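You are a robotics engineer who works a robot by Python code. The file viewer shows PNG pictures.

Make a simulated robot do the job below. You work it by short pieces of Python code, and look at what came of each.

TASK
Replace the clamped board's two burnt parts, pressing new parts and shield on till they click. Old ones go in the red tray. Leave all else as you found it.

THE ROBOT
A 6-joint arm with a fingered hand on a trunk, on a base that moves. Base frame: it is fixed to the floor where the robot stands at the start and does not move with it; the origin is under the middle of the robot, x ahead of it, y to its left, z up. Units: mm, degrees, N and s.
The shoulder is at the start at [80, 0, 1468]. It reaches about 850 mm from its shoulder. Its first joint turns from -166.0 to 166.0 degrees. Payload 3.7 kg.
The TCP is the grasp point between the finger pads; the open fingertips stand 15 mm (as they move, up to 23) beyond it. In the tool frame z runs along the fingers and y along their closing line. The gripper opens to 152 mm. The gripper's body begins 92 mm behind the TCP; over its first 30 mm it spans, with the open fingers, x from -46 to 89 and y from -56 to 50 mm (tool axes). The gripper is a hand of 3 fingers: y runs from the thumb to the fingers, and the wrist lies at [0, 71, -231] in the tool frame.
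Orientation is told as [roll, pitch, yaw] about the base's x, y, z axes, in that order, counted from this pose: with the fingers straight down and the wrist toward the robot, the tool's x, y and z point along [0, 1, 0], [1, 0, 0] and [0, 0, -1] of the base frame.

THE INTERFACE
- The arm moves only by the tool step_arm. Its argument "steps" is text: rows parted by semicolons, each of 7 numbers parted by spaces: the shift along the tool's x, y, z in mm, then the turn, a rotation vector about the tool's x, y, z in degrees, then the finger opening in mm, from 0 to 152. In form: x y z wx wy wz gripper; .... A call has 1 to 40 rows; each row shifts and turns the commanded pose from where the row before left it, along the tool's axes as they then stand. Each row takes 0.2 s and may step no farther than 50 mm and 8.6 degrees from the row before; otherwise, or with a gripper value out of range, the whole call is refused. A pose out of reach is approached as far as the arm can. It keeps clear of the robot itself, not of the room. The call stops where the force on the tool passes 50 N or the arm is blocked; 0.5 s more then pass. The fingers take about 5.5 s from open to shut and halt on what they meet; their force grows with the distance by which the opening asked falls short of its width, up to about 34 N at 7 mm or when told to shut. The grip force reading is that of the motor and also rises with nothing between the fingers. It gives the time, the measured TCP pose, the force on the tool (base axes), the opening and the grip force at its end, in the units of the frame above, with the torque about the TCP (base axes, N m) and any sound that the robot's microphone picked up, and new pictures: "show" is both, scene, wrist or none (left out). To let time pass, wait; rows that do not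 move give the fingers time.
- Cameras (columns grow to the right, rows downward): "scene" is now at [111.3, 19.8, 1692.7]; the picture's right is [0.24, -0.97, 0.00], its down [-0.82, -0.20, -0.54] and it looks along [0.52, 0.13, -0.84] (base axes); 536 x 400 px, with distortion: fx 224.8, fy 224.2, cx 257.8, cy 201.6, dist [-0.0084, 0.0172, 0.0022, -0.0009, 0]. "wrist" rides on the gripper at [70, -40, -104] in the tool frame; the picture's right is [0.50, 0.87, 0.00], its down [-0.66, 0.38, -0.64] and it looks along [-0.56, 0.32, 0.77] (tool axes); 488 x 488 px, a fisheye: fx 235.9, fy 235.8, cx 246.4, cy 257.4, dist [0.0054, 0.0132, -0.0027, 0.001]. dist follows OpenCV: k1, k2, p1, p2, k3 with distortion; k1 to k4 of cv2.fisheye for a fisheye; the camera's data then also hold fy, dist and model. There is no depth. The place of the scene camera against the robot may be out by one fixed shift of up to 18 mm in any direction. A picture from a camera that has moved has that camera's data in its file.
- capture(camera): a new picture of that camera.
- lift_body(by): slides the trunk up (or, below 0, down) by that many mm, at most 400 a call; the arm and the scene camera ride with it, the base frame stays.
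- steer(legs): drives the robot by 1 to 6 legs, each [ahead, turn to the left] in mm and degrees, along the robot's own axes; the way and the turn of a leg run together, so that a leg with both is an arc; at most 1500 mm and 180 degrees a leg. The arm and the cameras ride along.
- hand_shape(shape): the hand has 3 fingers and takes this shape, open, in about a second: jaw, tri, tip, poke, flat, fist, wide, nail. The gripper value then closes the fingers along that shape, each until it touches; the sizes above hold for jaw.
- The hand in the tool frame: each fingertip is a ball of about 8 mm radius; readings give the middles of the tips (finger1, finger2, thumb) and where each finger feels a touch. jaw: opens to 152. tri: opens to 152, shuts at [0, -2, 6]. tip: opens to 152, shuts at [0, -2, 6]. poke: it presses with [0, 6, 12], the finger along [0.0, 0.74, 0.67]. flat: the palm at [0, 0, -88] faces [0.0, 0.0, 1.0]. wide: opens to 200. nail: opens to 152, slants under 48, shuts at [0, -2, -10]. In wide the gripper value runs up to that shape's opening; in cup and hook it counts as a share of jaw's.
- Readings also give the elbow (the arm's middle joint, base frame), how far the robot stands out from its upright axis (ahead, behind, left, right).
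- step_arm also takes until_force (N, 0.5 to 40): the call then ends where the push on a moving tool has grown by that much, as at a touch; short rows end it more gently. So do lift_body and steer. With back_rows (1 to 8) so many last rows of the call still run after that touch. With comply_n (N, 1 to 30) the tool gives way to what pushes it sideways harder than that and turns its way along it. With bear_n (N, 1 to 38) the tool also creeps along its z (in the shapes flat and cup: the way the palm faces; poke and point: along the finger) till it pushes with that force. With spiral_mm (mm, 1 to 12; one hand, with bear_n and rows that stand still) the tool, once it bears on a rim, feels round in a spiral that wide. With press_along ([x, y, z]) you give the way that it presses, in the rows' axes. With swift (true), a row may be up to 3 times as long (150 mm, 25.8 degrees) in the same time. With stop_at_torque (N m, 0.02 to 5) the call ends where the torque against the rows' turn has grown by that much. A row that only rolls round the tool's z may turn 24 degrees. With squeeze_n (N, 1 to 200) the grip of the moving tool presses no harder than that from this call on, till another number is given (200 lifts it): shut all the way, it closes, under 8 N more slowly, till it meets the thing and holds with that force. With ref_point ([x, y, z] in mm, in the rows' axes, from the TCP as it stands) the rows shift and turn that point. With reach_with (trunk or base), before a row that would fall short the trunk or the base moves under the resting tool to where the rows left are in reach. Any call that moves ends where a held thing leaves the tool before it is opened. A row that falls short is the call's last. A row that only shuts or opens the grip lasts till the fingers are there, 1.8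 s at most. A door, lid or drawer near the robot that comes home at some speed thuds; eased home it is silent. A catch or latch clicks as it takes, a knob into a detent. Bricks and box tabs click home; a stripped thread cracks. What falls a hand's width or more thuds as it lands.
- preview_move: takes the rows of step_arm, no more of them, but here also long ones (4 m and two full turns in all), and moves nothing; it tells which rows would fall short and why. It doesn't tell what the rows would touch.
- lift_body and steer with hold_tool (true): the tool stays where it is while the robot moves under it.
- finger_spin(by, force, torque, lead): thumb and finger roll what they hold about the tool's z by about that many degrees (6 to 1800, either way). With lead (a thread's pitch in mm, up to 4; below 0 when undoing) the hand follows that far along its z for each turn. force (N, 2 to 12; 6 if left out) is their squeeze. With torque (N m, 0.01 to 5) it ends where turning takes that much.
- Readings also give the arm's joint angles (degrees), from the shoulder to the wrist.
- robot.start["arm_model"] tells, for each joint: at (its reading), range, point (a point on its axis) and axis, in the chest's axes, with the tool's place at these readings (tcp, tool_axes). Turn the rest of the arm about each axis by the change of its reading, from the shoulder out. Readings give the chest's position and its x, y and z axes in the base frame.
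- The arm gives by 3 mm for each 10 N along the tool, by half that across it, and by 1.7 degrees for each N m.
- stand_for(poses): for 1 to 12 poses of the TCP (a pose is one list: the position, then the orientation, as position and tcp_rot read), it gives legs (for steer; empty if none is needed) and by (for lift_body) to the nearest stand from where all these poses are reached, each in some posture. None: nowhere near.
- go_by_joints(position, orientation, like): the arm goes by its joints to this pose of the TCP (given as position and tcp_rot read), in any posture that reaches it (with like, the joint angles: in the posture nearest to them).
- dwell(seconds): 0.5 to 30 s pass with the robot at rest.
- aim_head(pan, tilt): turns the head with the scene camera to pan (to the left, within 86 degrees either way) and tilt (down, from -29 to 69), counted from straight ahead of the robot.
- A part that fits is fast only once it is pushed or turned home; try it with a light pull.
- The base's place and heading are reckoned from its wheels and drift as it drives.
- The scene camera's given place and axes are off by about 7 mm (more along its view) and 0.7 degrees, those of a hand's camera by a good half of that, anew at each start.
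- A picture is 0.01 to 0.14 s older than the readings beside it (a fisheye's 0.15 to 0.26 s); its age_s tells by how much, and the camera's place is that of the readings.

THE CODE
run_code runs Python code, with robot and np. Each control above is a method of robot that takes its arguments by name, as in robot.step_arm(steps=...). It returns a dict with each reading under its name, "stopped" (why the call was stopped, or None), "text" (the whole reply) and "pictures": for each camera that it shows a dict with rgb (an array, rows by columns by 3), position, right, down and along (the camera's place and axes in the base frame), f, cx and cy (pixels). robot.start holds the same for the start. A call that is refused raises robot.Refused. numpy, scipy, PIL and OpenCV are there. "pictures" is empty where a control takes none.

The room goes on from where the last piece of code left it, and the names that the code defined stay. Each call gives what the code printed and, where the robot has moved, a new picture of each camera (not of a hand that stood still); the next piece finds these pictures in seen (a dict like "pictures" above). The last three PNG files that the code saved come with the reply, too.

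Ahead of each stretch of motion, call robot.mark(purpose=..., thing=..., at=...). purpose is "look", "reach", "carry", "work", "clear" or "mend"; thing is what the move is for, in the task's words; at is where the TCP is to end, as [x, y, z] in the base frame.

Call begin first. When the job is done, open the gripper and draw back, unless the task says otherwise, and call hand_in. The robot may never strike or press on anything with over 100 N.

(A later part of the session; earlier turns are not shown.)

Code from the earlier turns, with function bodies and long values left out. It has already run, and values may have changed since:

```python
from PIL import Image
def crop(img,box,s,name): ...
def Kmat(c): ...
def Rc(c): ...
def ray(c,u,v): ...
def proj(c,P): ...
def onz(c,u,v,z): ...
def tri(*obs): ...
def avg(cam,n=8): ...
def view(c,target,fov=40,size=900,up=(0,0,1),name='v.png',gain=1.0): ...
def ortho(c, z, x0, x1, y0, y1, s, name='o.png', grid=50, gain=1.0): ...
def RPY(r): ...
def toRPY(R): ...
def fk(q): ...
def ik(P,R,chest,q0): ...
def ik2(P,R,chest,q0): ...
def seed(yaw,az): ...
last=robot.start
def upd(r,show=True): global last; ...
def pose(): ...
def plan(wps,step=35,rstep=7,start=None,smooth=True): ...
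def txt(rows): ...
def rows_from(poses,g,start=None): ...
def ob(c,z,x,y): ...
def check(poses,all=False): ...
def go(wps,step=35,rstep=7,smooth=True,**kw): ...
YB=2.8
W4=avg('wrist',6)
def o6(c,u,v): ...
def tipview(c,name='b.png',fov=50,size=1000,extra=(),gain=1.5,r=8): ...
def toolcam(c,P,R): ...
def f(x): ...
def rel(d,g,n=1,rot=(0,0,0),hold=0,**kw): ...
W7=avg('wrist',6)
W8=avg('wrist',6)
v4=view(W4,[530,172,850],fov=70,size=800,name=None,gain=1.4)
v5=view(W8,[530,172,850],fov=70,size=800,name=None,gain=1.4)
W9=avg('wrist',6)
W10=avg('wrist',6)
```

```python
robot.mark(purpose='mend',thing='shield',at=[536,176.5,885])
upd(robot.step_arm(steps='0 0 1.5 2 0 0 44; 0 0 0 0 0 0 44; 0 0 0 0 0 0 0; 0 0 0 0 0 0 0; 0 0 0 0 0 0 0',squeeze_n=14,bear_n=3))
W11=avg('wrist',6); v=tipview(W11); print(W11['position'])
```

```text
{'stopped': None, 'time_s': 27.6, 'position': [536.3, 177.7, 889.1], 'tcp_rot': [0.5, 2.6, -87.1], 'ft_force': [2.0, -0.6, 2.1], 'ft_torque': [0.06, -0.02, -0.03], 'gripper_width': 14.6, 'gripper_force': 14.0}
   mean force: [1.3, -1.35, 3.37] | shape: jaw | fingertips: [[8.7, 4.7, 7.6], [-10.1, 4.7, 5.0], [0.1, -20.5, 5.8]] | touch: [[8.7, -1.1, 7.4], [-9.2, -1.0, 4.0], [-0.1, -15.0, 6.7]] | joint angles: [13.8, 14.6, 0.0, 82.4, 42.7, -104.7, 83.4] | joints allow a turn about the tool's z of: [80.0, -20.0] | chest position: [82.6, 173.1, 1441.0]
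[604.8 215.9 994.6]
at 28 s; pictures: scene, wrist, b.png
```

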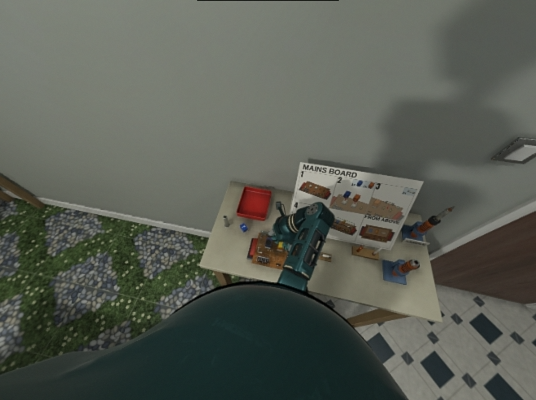

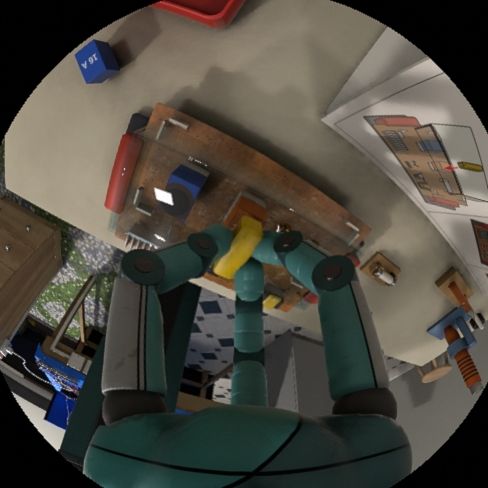

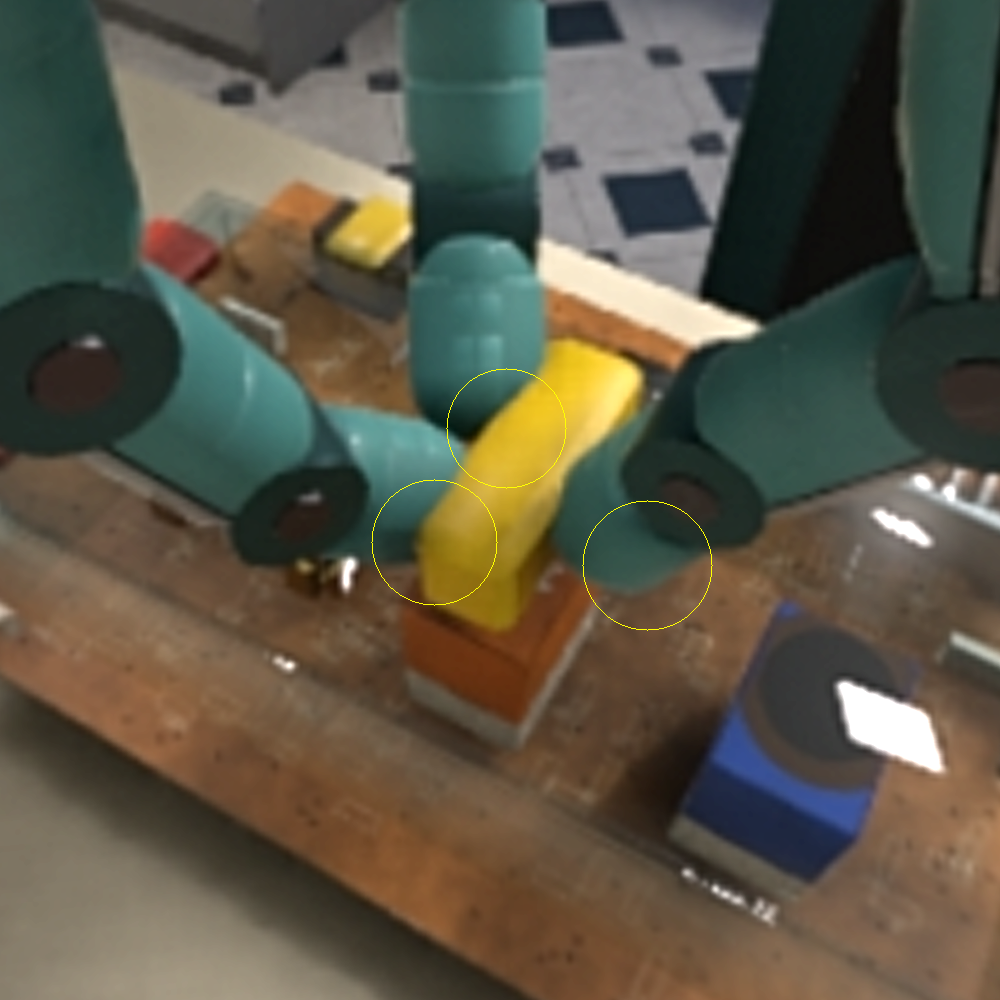

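```python
robot.mark(purpose='carry',thing='shield',at=[536,174,928])
rel([0,0,15],0,n=4,rot=(-1.2,0,0))
W12=avg('wrist',6); v=tipview(W12); print(W12['position'])
ortho(W12,825,430,600,50,300,6,'a.png',grid=20,gain=1.4);
```

```text
{'stopped': None, 'time_s': 28.8, 'position': [533.9, 176.6, 902.5], 'tcp_rot': [0.1, 1.3, -87.1], 'ft_force': [0.6, -0.9, -1.0], 'ft_torque': [0.0, 0.02, 0.03], 'gripper_width': 14.5, 'gripper_force': 13.9}
   shape: jaw | fingertips: [[8.7, 3.5, 5.7], [-7.8, 3.6, 3.1], [-0.3, -20.7, 6.6]] | touch: [[7.3, -0.6, 8.0], [-6.7, 0.1, 5.6], [-0.5, -14.8, 5.9]] | joint angles: [13.1, 14.2, 0.0, 86.3, 42.0, -106.9, 86.4] | joints allow a turn about the tool's z of: [80.0, -10.0] | chest position: [82.4, 173.4, 1441.0]
[ 602.4  217.7 1007.4]
at 29 s; pictures: scene, wrist, b.png, a.png
```

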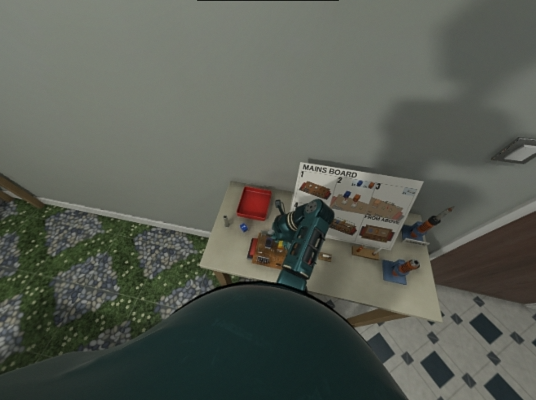

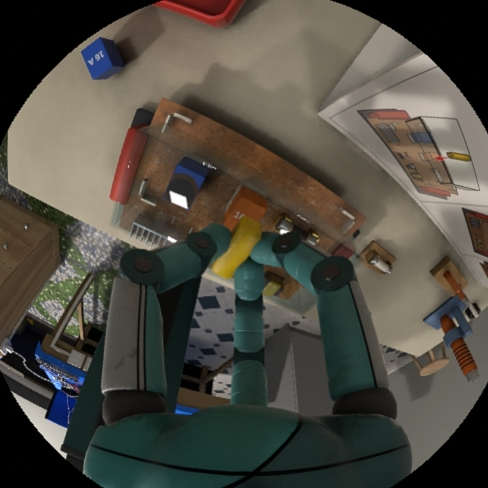

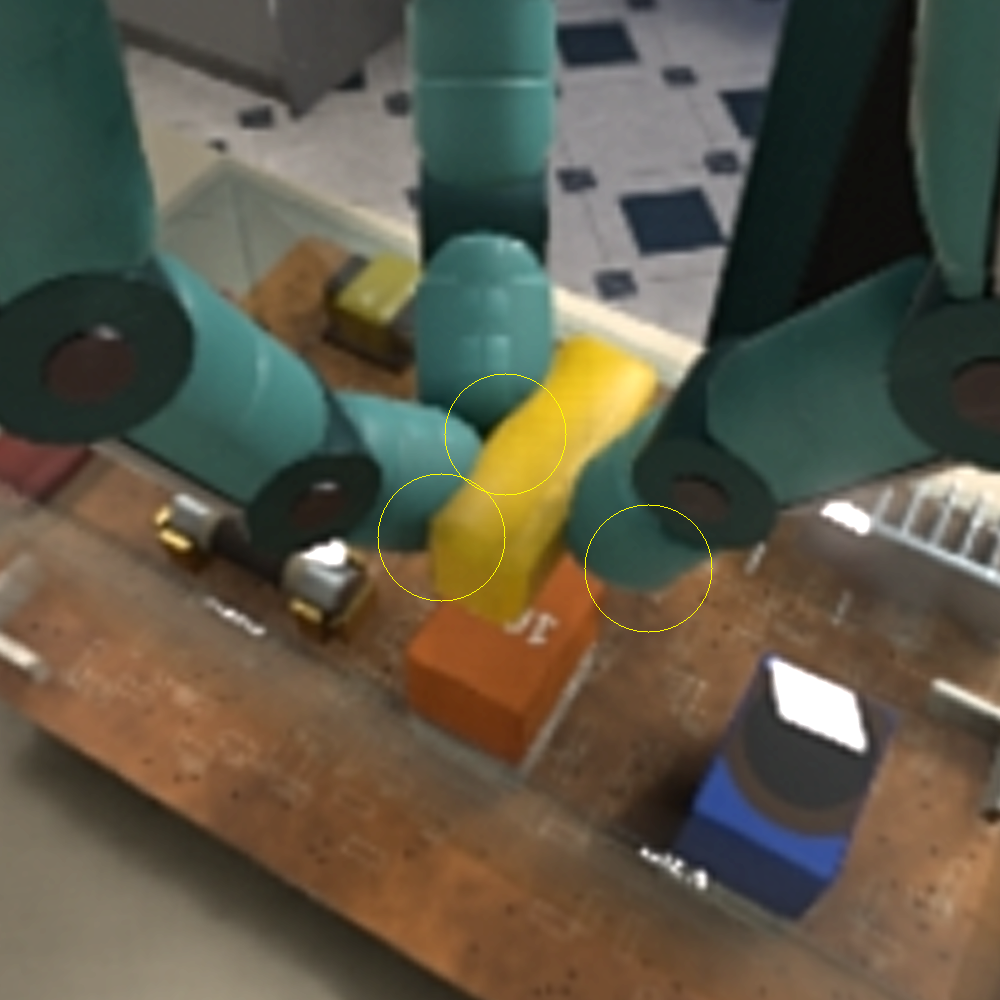

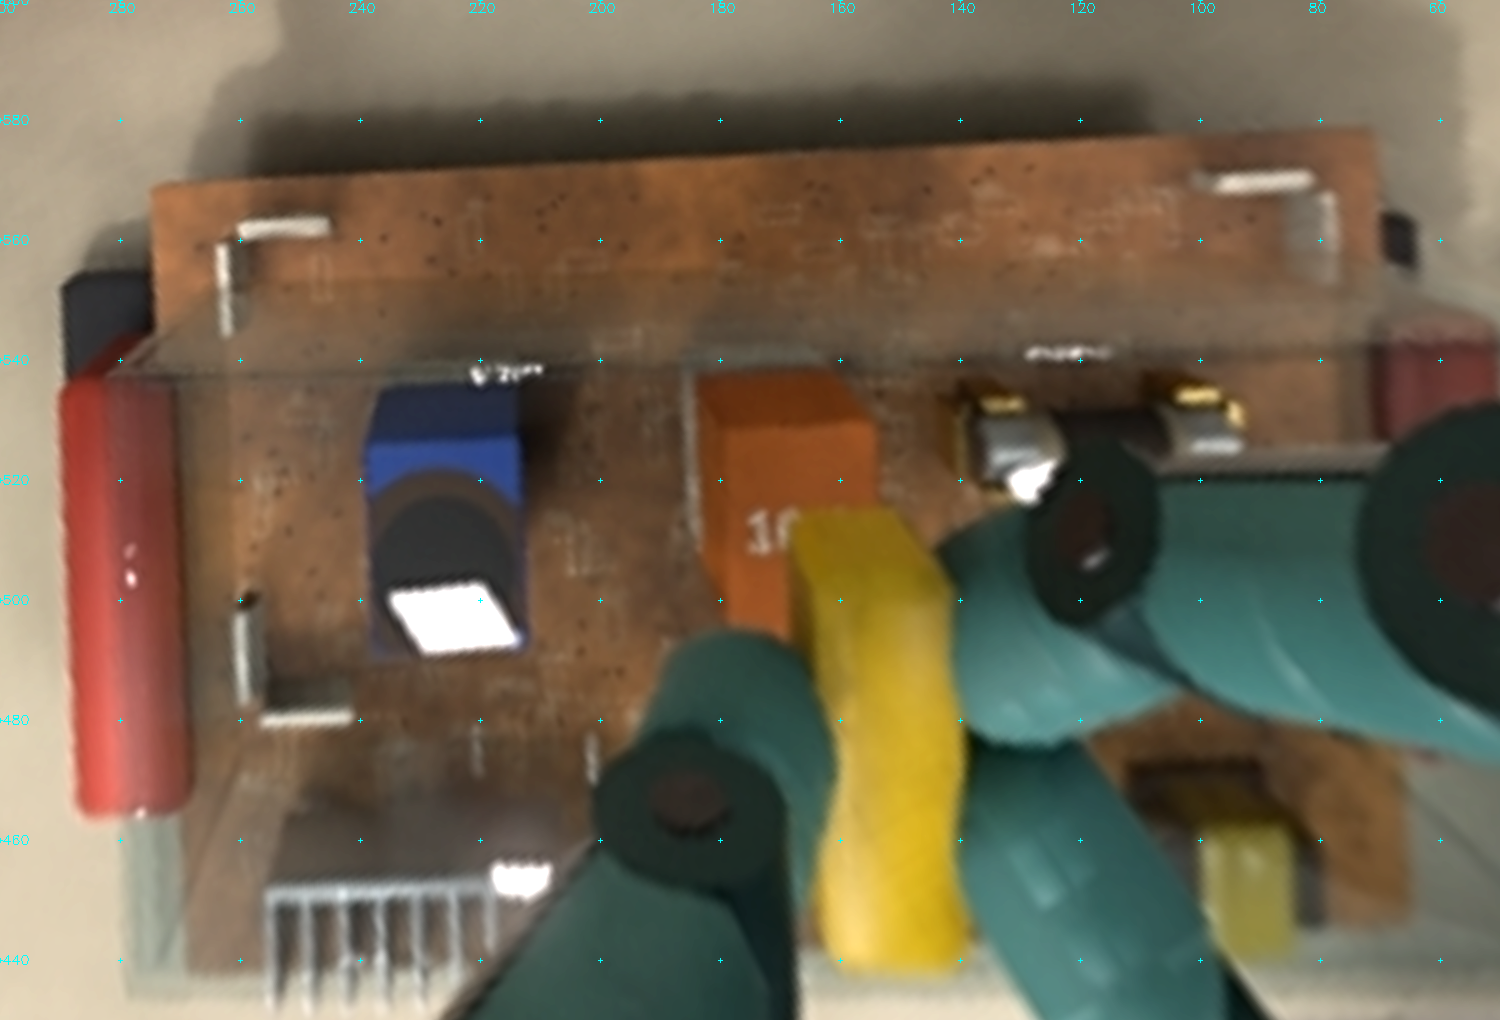

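```python
for wps in ([([535,175,924],[0,0.5,-88],0),([525,80,924],[0,0,-104],0),([500,-40,915],[0,0,-110],0),([478,-128,885],[0,0,-96],0),([478,-130,862],[0,0,-93],0)],
            [([535,175,924],[0,0.5,-88],0),([535,80,922],[0,0,-96],0),([520,-40,905],[0,0,-96],0),([478,-128,880],[0,0,-94],0),([478,-130,862],[0,0,-94],0)]):
    rows,poses=plan(wps,step=22,rstep=4); print('bad',check(poses)); print(robot.preview_move(steps=txt(rows))['text'])
```

```text
bad 0
every row is in reach
fingertips at the last pose, as now bent (base frame): [[487.0, -133.0, 857.0], [471.0, -133.0, 860.0], [480.0, -108.0, 856.0]]
bad 0
every row is in reach
fingertips at the last pose, as now bent (base frame): [[487.0, -134.0, 857.0], [471.0, -132.0, 860.0], [481.0, -108.0, 856.0]]
at 29 s; pictures: scene, wrist
```

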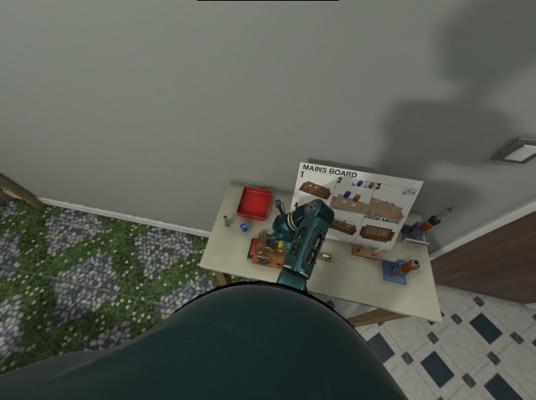

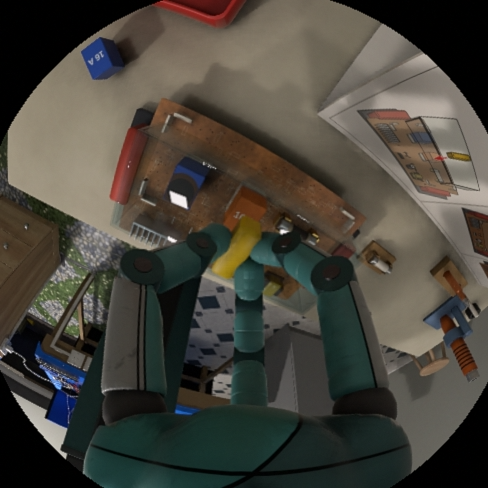

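```python
robot.mark(purpose='carry',thing='shield',at=[478,-128,850])
go([([535,175,925],[0,0.5,-88],0),([535,80,923],[0,0,-96],0),([520,-40,907],[0,0,-96],0),([479,-126,882],[0,0,-93],0),([478,-128,868],[0,0,-92],0)],step=20,rstep=4)
W13=avg('wrist',6); print(W13['position'])
ortho(W13,795,380,640,-280,80,4,'a.png',grid=20,gain=1.2);
```

```text
{'stopped': None, 'time_s': 33.1, 'position': [479.6, -128.4, 868.3], 'tcp_rot': [-0.1, -0.4, -92.0], 'ft_force': [0.0, 0.1, -0.7], 'ft_torque': [0.02, 0.0, 0.0], 'gripper_width': 14.7, 'gripper_force': 14.4}
   shape: jaw | fingertips: [[7.1, 4.1, 5.9], [-7.8, 3.6, 3.1], [-0.3, -20.7, 6.6]] | touch: [[6.3, -0.9, 8.9], [-7.1, -0.7, 4.4], [-0.2, -15.0, 6.1]] | joint angles: [51.8, 39.0, 0.0, 36.9, 26.3, -105.8, 42.4] | joints allow a turn about the tool's z of: [120.0, -20.0] | chest position: [82.7, 172.9, 1441.0]
[551.3 -89.9 972.8]
at 33 s; pictures: scene, wrist, a.png
```

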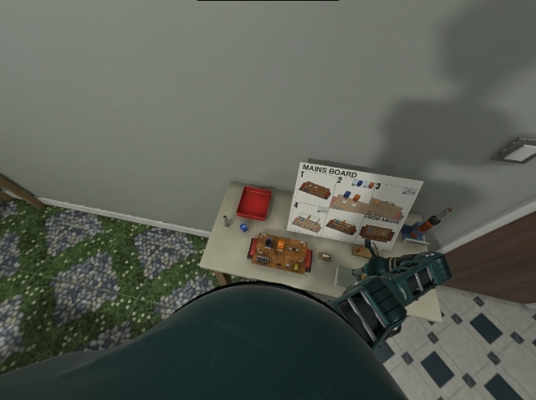

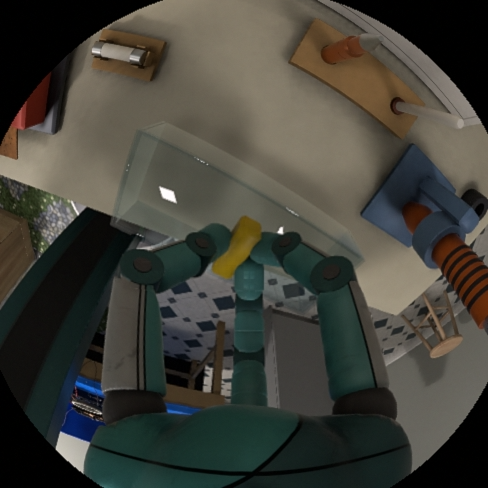

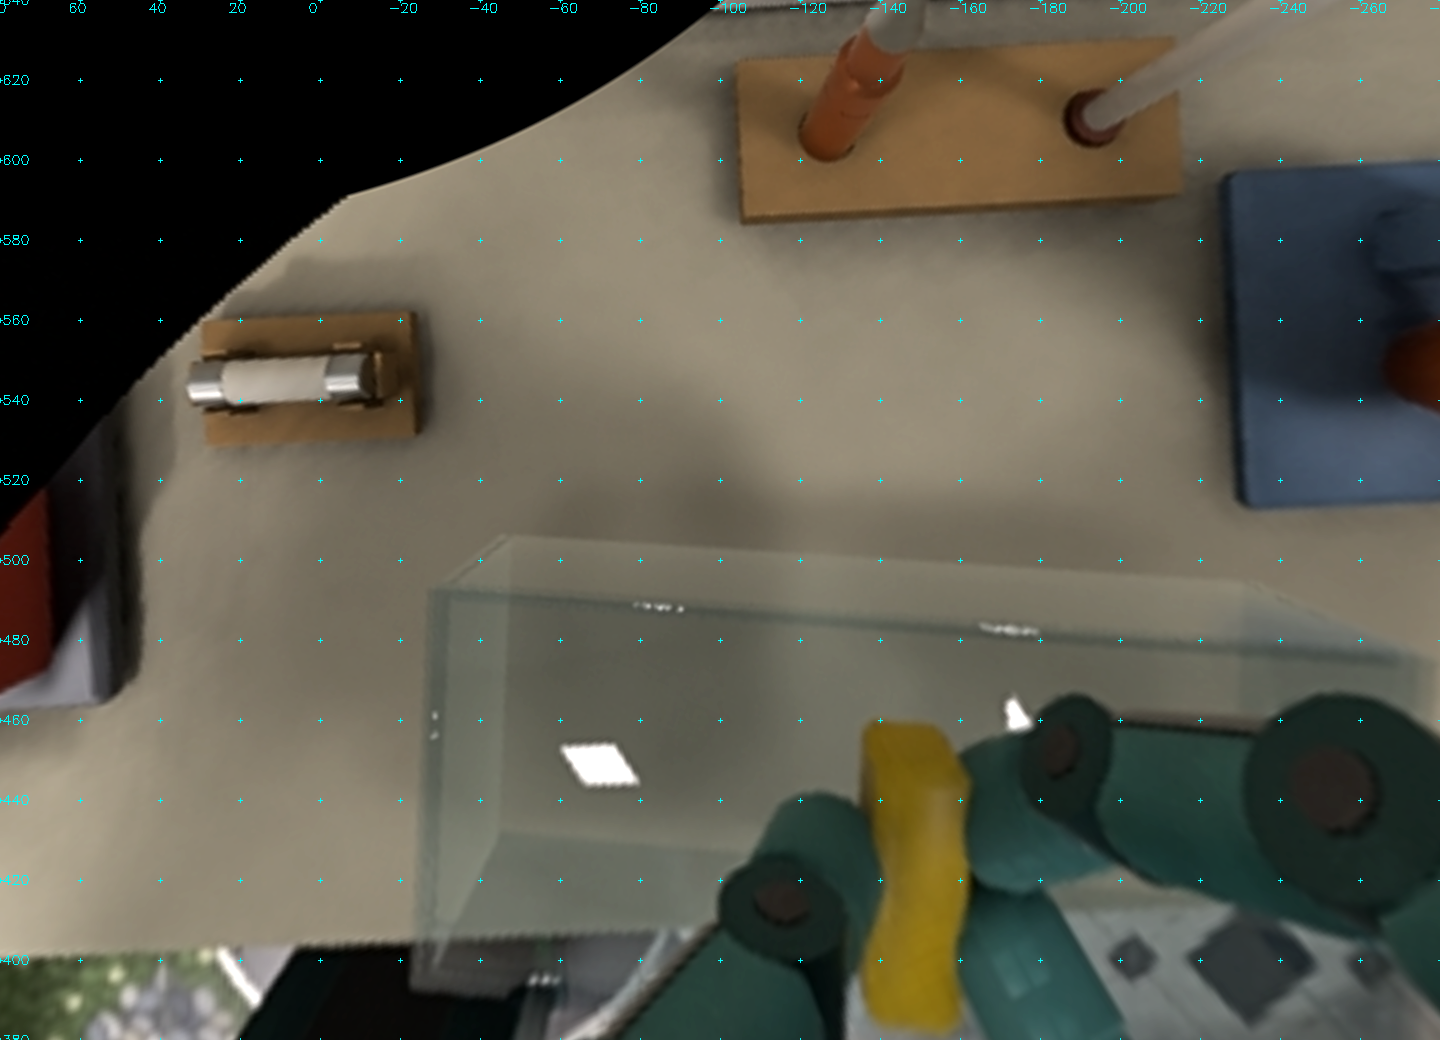

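```python
rel([0,0,-28],0,n=10,until_force=2.5)
W14=avg('wrist',6); S3=avg('scene',10); print(W14['position'])
ortho(W14,795,380,640,-280,80,4,'a.png',grid=20,gain=1.2)
crop(S3['rgb'],(210,155,430,285),7,'b.png')
```

```text
{'stopped': "stopped in row 7: the force on the tool changed by as much as was asked; the commanded pose now lies on the row's line, as far along as the tool got", 'time_s': 34.9, 'position': [479.2, -128.1, 856.4], 'tcp_rot': [-0.1, -0.2, -92.0], 'ft_force': [-0.2, -0.4, 0.3], 'ft_torque': [0.07, -0.01, 0.04], 'gripper_width': 16.0, 'gripper_force': 14.2}
   shape: jaw | fingertips: [[7.1, 4.1, 5.9], [-7.8, 3.6, 3.1], [0.2, -19.6, 5.8]] | touch: [[7.2, -1.3, 6.6], [-6.7, -0.6, 3.4], [-0.1, -14.7, 5.7]] | joint angles: [51.8, 41.4, 0.0, 29.2, 25.8, -101.1, 40.1] | joints allow a turn about the tool's z of: [120.0, -10.0] | chest position: [83.4, 171.2, 1440.1] | stopped in row 7: the force on the tool changed by as much as was asked; the commanded pose now lies on the row's line, as far along as the tool got
[551.2 -90.2 959.7]
at 35 s; pictures: scene, wrist, a.png, b.png
```

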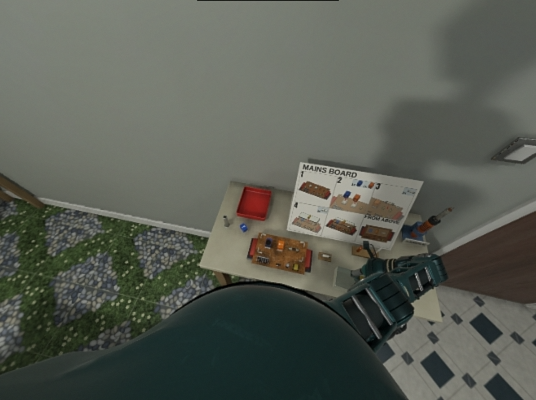

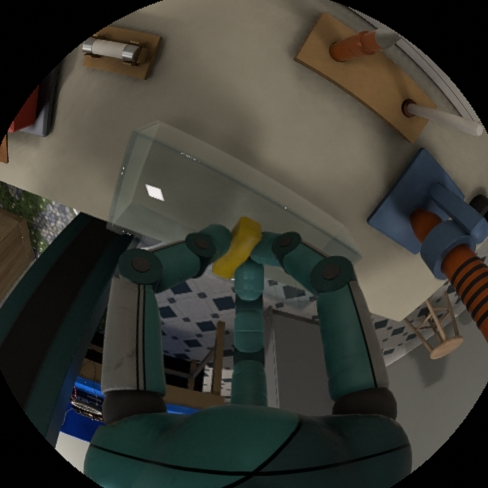

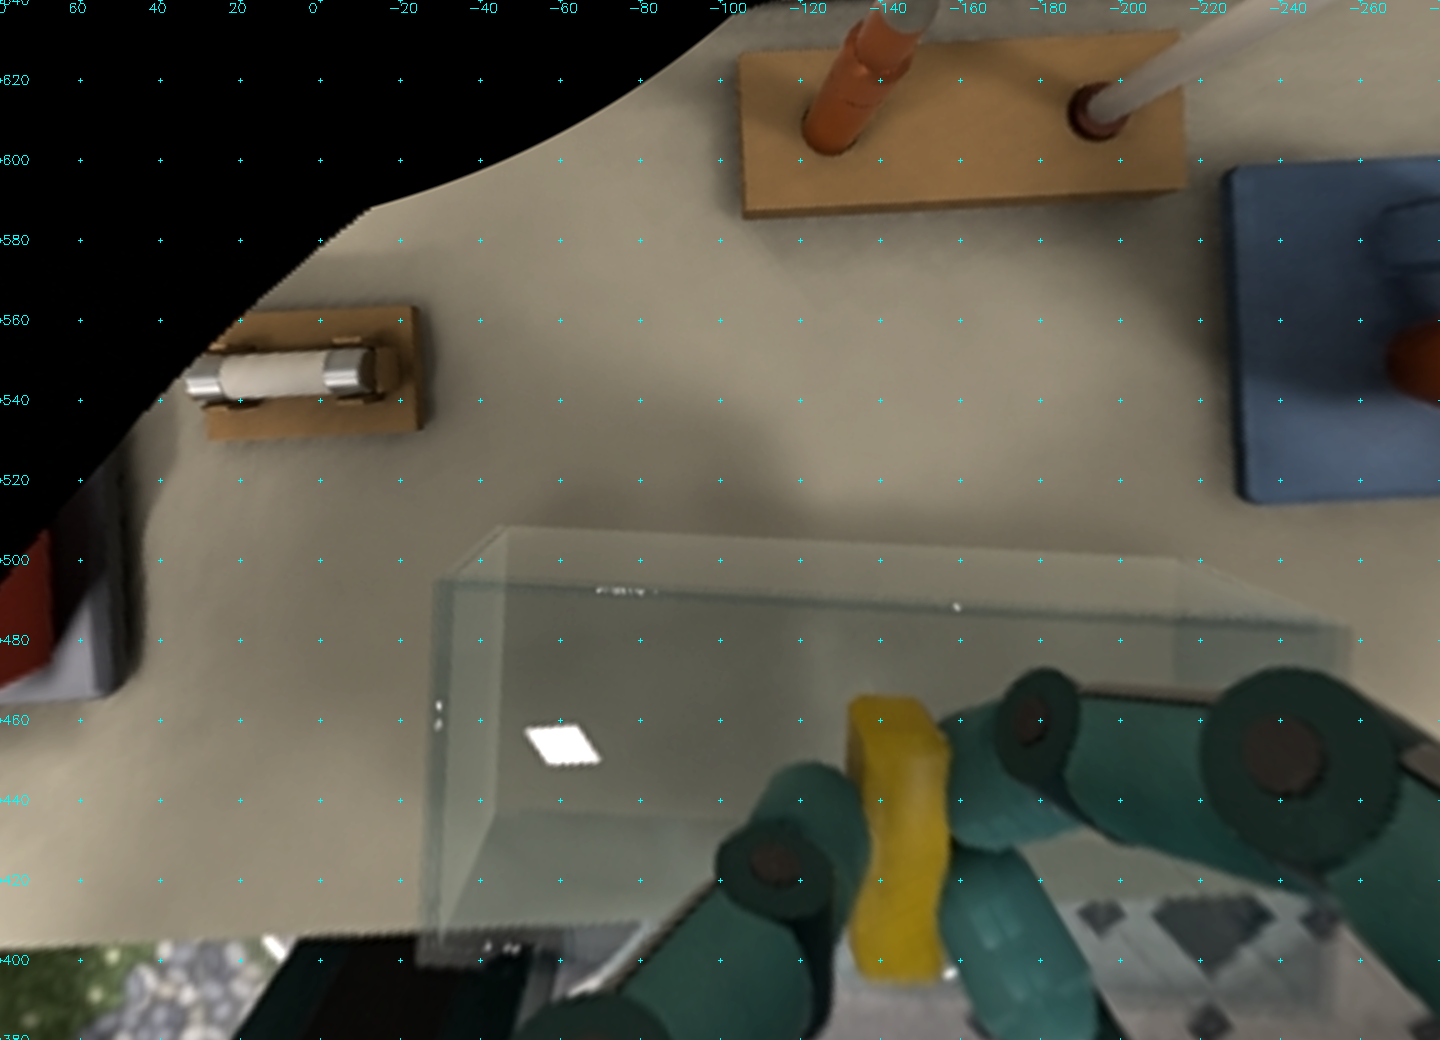

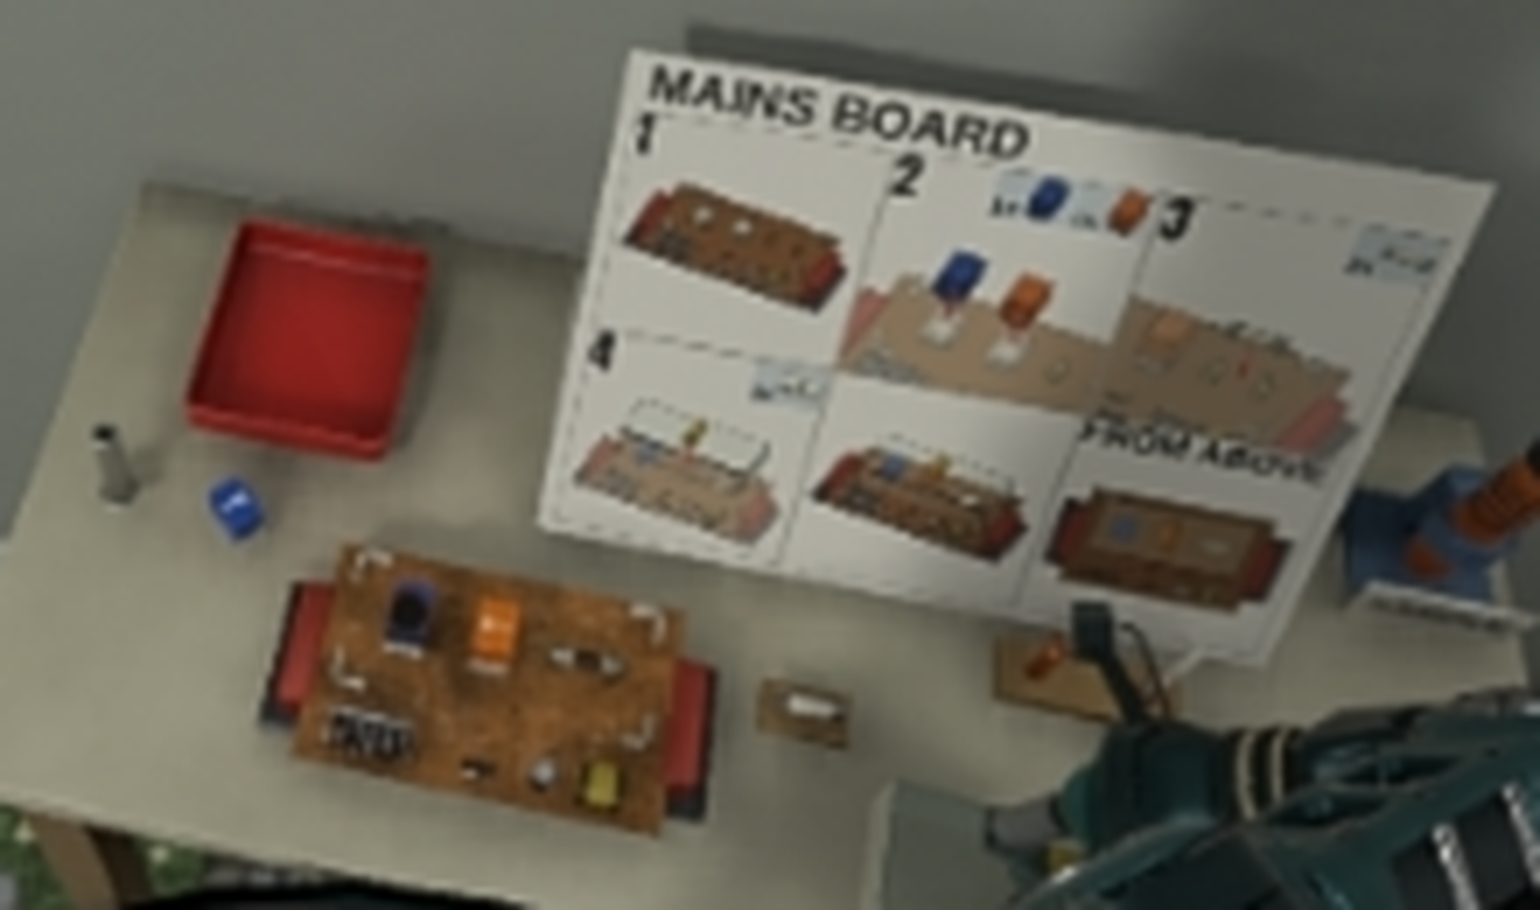

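```python
SH_down=dict(last)
robot.mark(purpose='clear',thing='shield',at=[479,-125,885])
upd(robot.step_arm(steps='0 0 0 0 0 0 46'))
W15=avg('wrist',6)
robot.mark(purpose='reach',thing='burnt blue part',at=[532.5,217.5,850])
go([([480,-127,884],[0,0,-93],60),([520,-40,903],[0,0,-94],60),([535,100,903],[0,0,-90],60),([532.5,217.5,886],[0,0,YB-90],60)],step=30,rstep=5)
W16=avg('wrist',8); print(W16['position'])
ortho(W16,825,430,600,50,300,6,'a.png',grid=20,gain=1.3)
ortho(W16,858,490,610,190,380,8,'b.png',grid=10,gain=1.4);
```

```text
{'stopped': None, 'time_s': 36.5, 'position': [478.4, -127.4, 856.9], 'tcp_rot': [0.0, -0.4, -91.9], 'ft_force': [-0.9, -0.4, 0.0], 'ft_torque': [-0.02, -0.04, 0.03], 'gripper_width': 47.8, 'gripper_force': 0.1}
   mean force: [-0.18, -0.34, 0.26] | shape: jaw | fingertips: [[28.1, 16.2, 5.6], [-26.3, 15.1, 6.0], [-0.2, -30.9, 6.1]] | joint angles: [51.8, 41.4, 0.0, 28.8, 25.7, -100.8, 40.0] | joints allow a turn about the tool's z of: [120.0, -10.0] | chest position: [82.9, 171.7, 1440.2]
{'stopped': None, 'time_s': 39.8, 'position': [534.5, 218.6, 887.0], 'tcp_rot': [0.2, 0.2, -87.6], 'ft_force': [0.3, 0.2, 0.4], 'ft_torque': [0.03, 0.01, 0.01], 'gripper_width': 61.0, 'gripper_force': 0.0}
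   shape: jaw | fingertips: [[33.2, 19.7, 7.0], [-33.4, 18.9, 6.2], [0.4, -37.8, 5.7]] | joint angles: [6.1, 13.1, 0.0, 84.5, 40.6, -100.1, 89.9] | joints allow a turn about the tool's z of: [80.0, -30.0] | chest position: [83.9, 172.6, 1441.6]
[603.9 262.3 989.6]
at 40 s; pictures: scene, wrist, a.png, b.png
```

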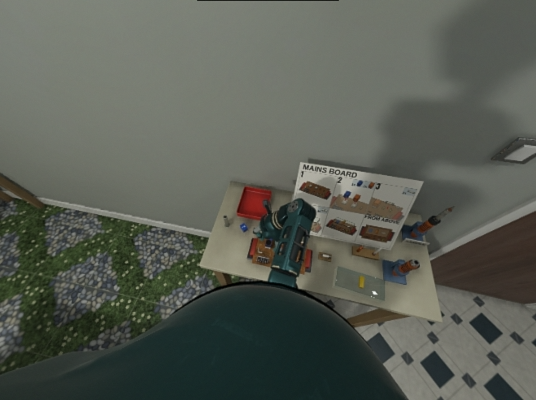

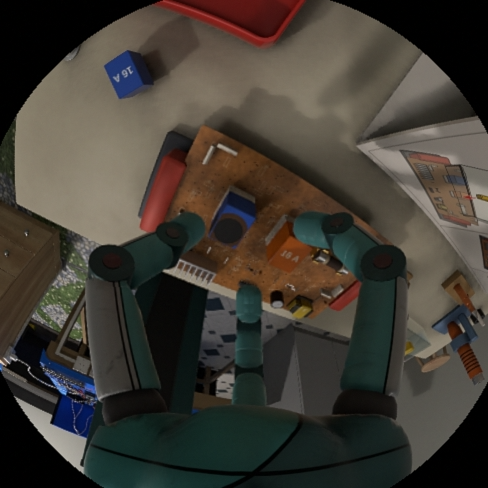

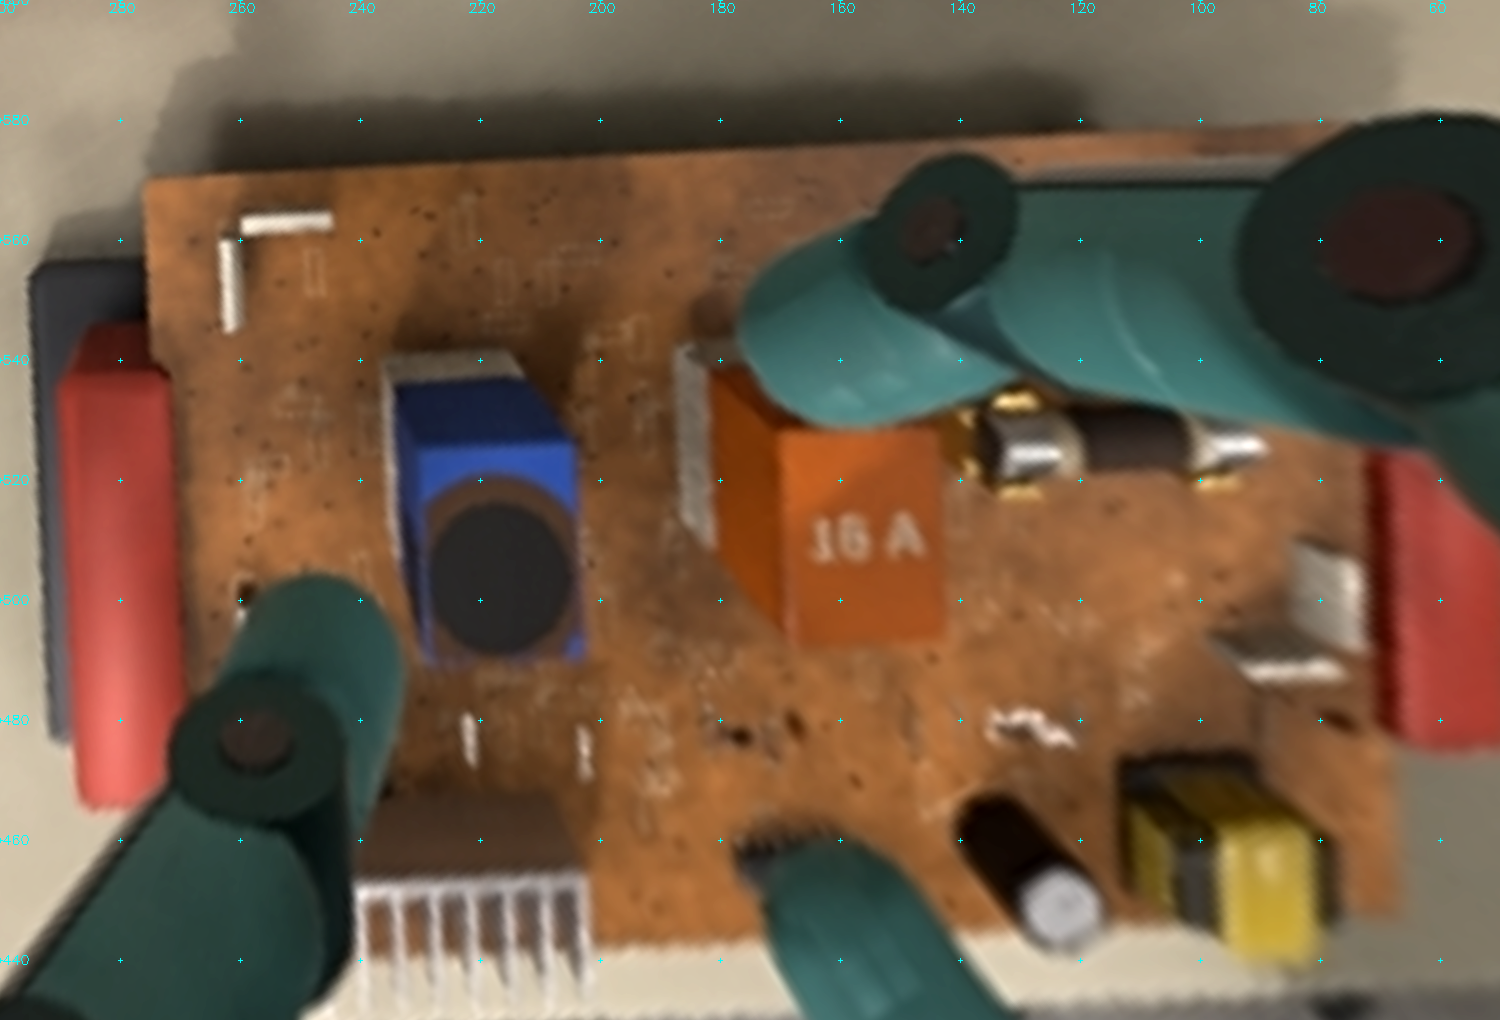

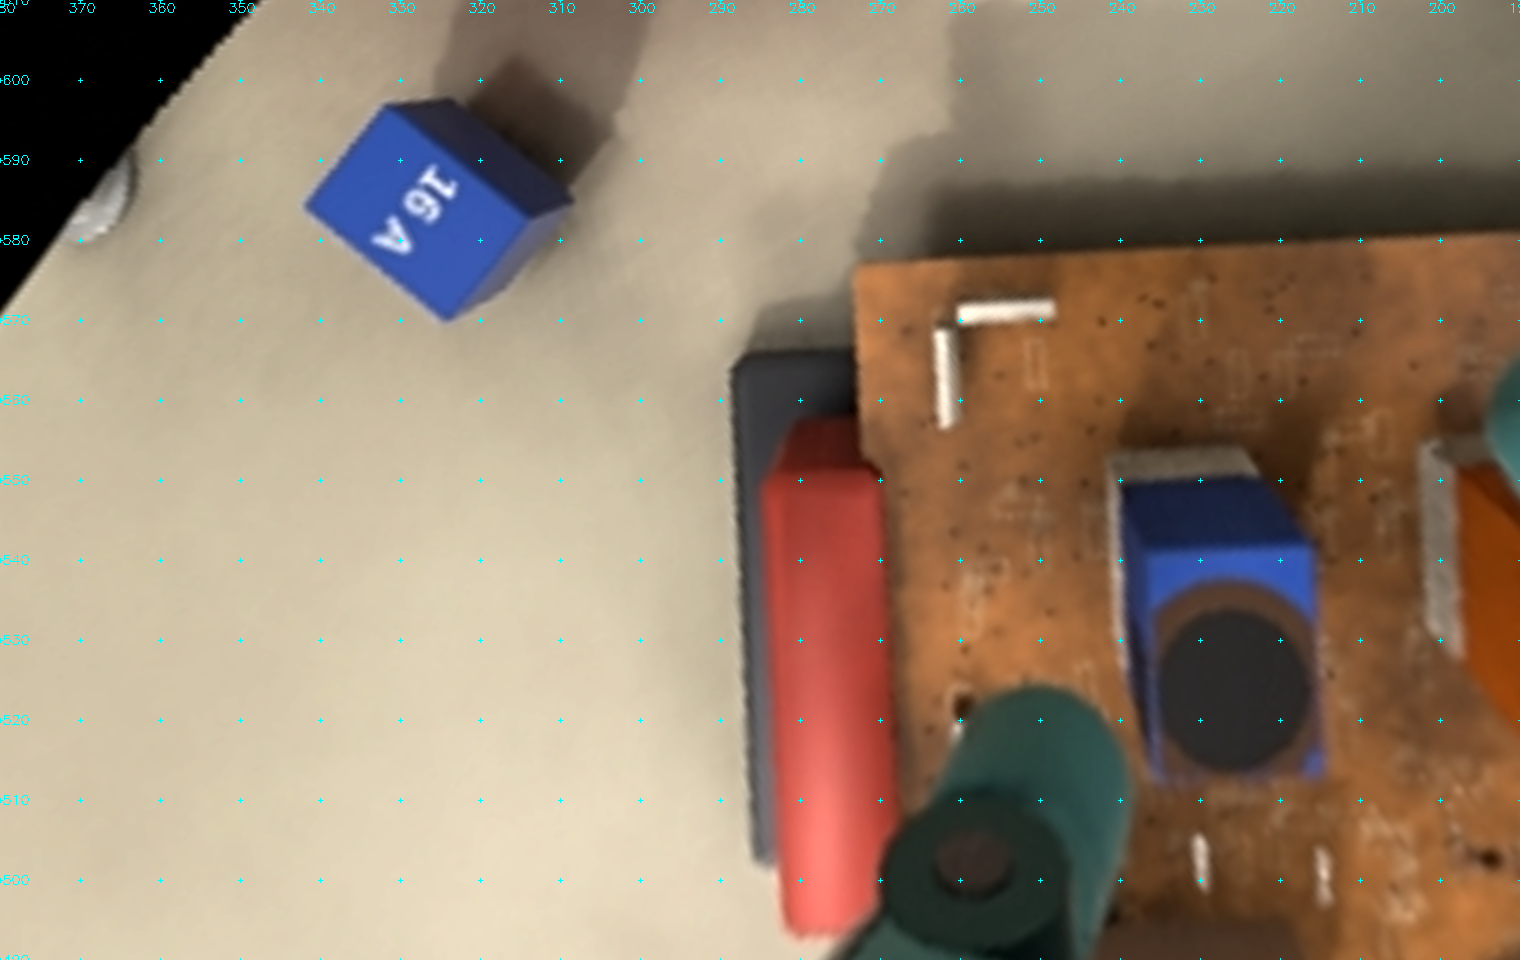

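```python
for n,a,b in [('TL',(358,434),(417,446)),('TR',(511,427),(576,439)),('NR',(519,638),(586,659)),('NL',(366,645),(426,667)),('body bottom TR',(509,374),(523,378)),('sock TR',(508,349),(506,351)),('board FL',(151,178),(146,181)),('dot',(431,214),(429,215)),('dot2',(739,733),(740,736)),('guide',(281,218),(287,223))]:
    print(n,tri(o6(W8,*a),o6(W16,*b)))
v=view(W16,[580,338,815],fov=22,size=700,name=None,gain=1.8);v2=view(W7,[580,338,815],fov=20,size=700,name=None,gain=1.8)
Image.fromarray(np.hstack([v['rgb'],v2['rgb']])).save('a.png')
```

```text
TL (array([540.1, 236.2, 854.8]), [0.2, 0.2])
TR (array([541.5, 214.9, 855.8]), [0.2, 0.2])
NR (array([512.5, 213.9, 856.7]), [0.4, 0.4])
NL (array([510.8, 235.1, 855.5]), [0.5, 0.5])
body bottom TR (array([540.4, 215.2, 832.8]), [0.2, 0.2])
sock TR (array([541.3, 215.4, 823.9]), [0.2, 0.2])
board FL (array([569.5, 275.9, 821.9]), [0.3, 0.3])
dot (array([564. , 228.3, 823.8]), [0.1, 0.1])
dot2 (array([478. , 177. , 825.5]), [0.2, 0.2])
guide (array([564.2, 252.4, 829. ]), [0.4, 0.4])
at 40 s; pictures: a.png
```

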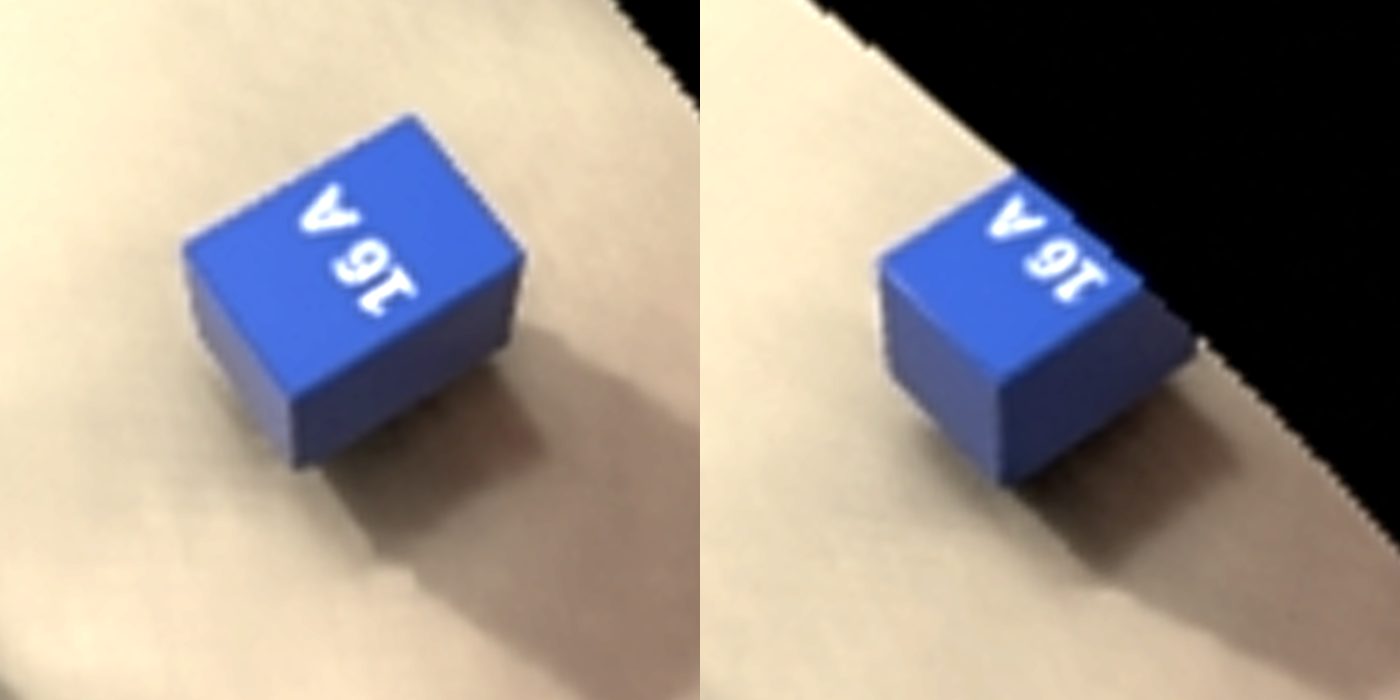

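```python
robot.mark(purpose='reach',thing='burnt blue part',at=[530.5,219,848])
go([([531,219,848.5],[0,0,YB-90],60)],step=10,until_force=4)
W17=avg('wrist',8); print(W17['position'])
ortho(W17,847,480,580,160,280,10,'a.png',grid=10,gain=1.4);v=tipview(W17)
```

```text
{'stopped': None, 'time_s': 41.8, 'position': [530.6, 219.3, 847.0], 'tcp_rot': [0.1, 0.2, -87.0], 'ft_force': [-0.7, 0.4, 0.8], 'ft_torque': [0.05, 0.01, 0.0], 'gripper_width': 61.0, 'gripper_force': 0.0}
   shape: jaw | fingertips: [[33.2, 19.7, 7.0], [-33.4, 18.9, 6.2], [0.4, -37.8, 5.7]] | joint angles: [6.2, 13.1, 0.0, 76.1, 39.9, -94.0, 83.9] | joints allow a turn about the tool's z of: [80.0, -50.0] | chest position: [83.9, 172.3, 1441.6]
[600.3 262.5 951.2]
at 42 s; pictures: scene, wrist, a.png, b.png
```

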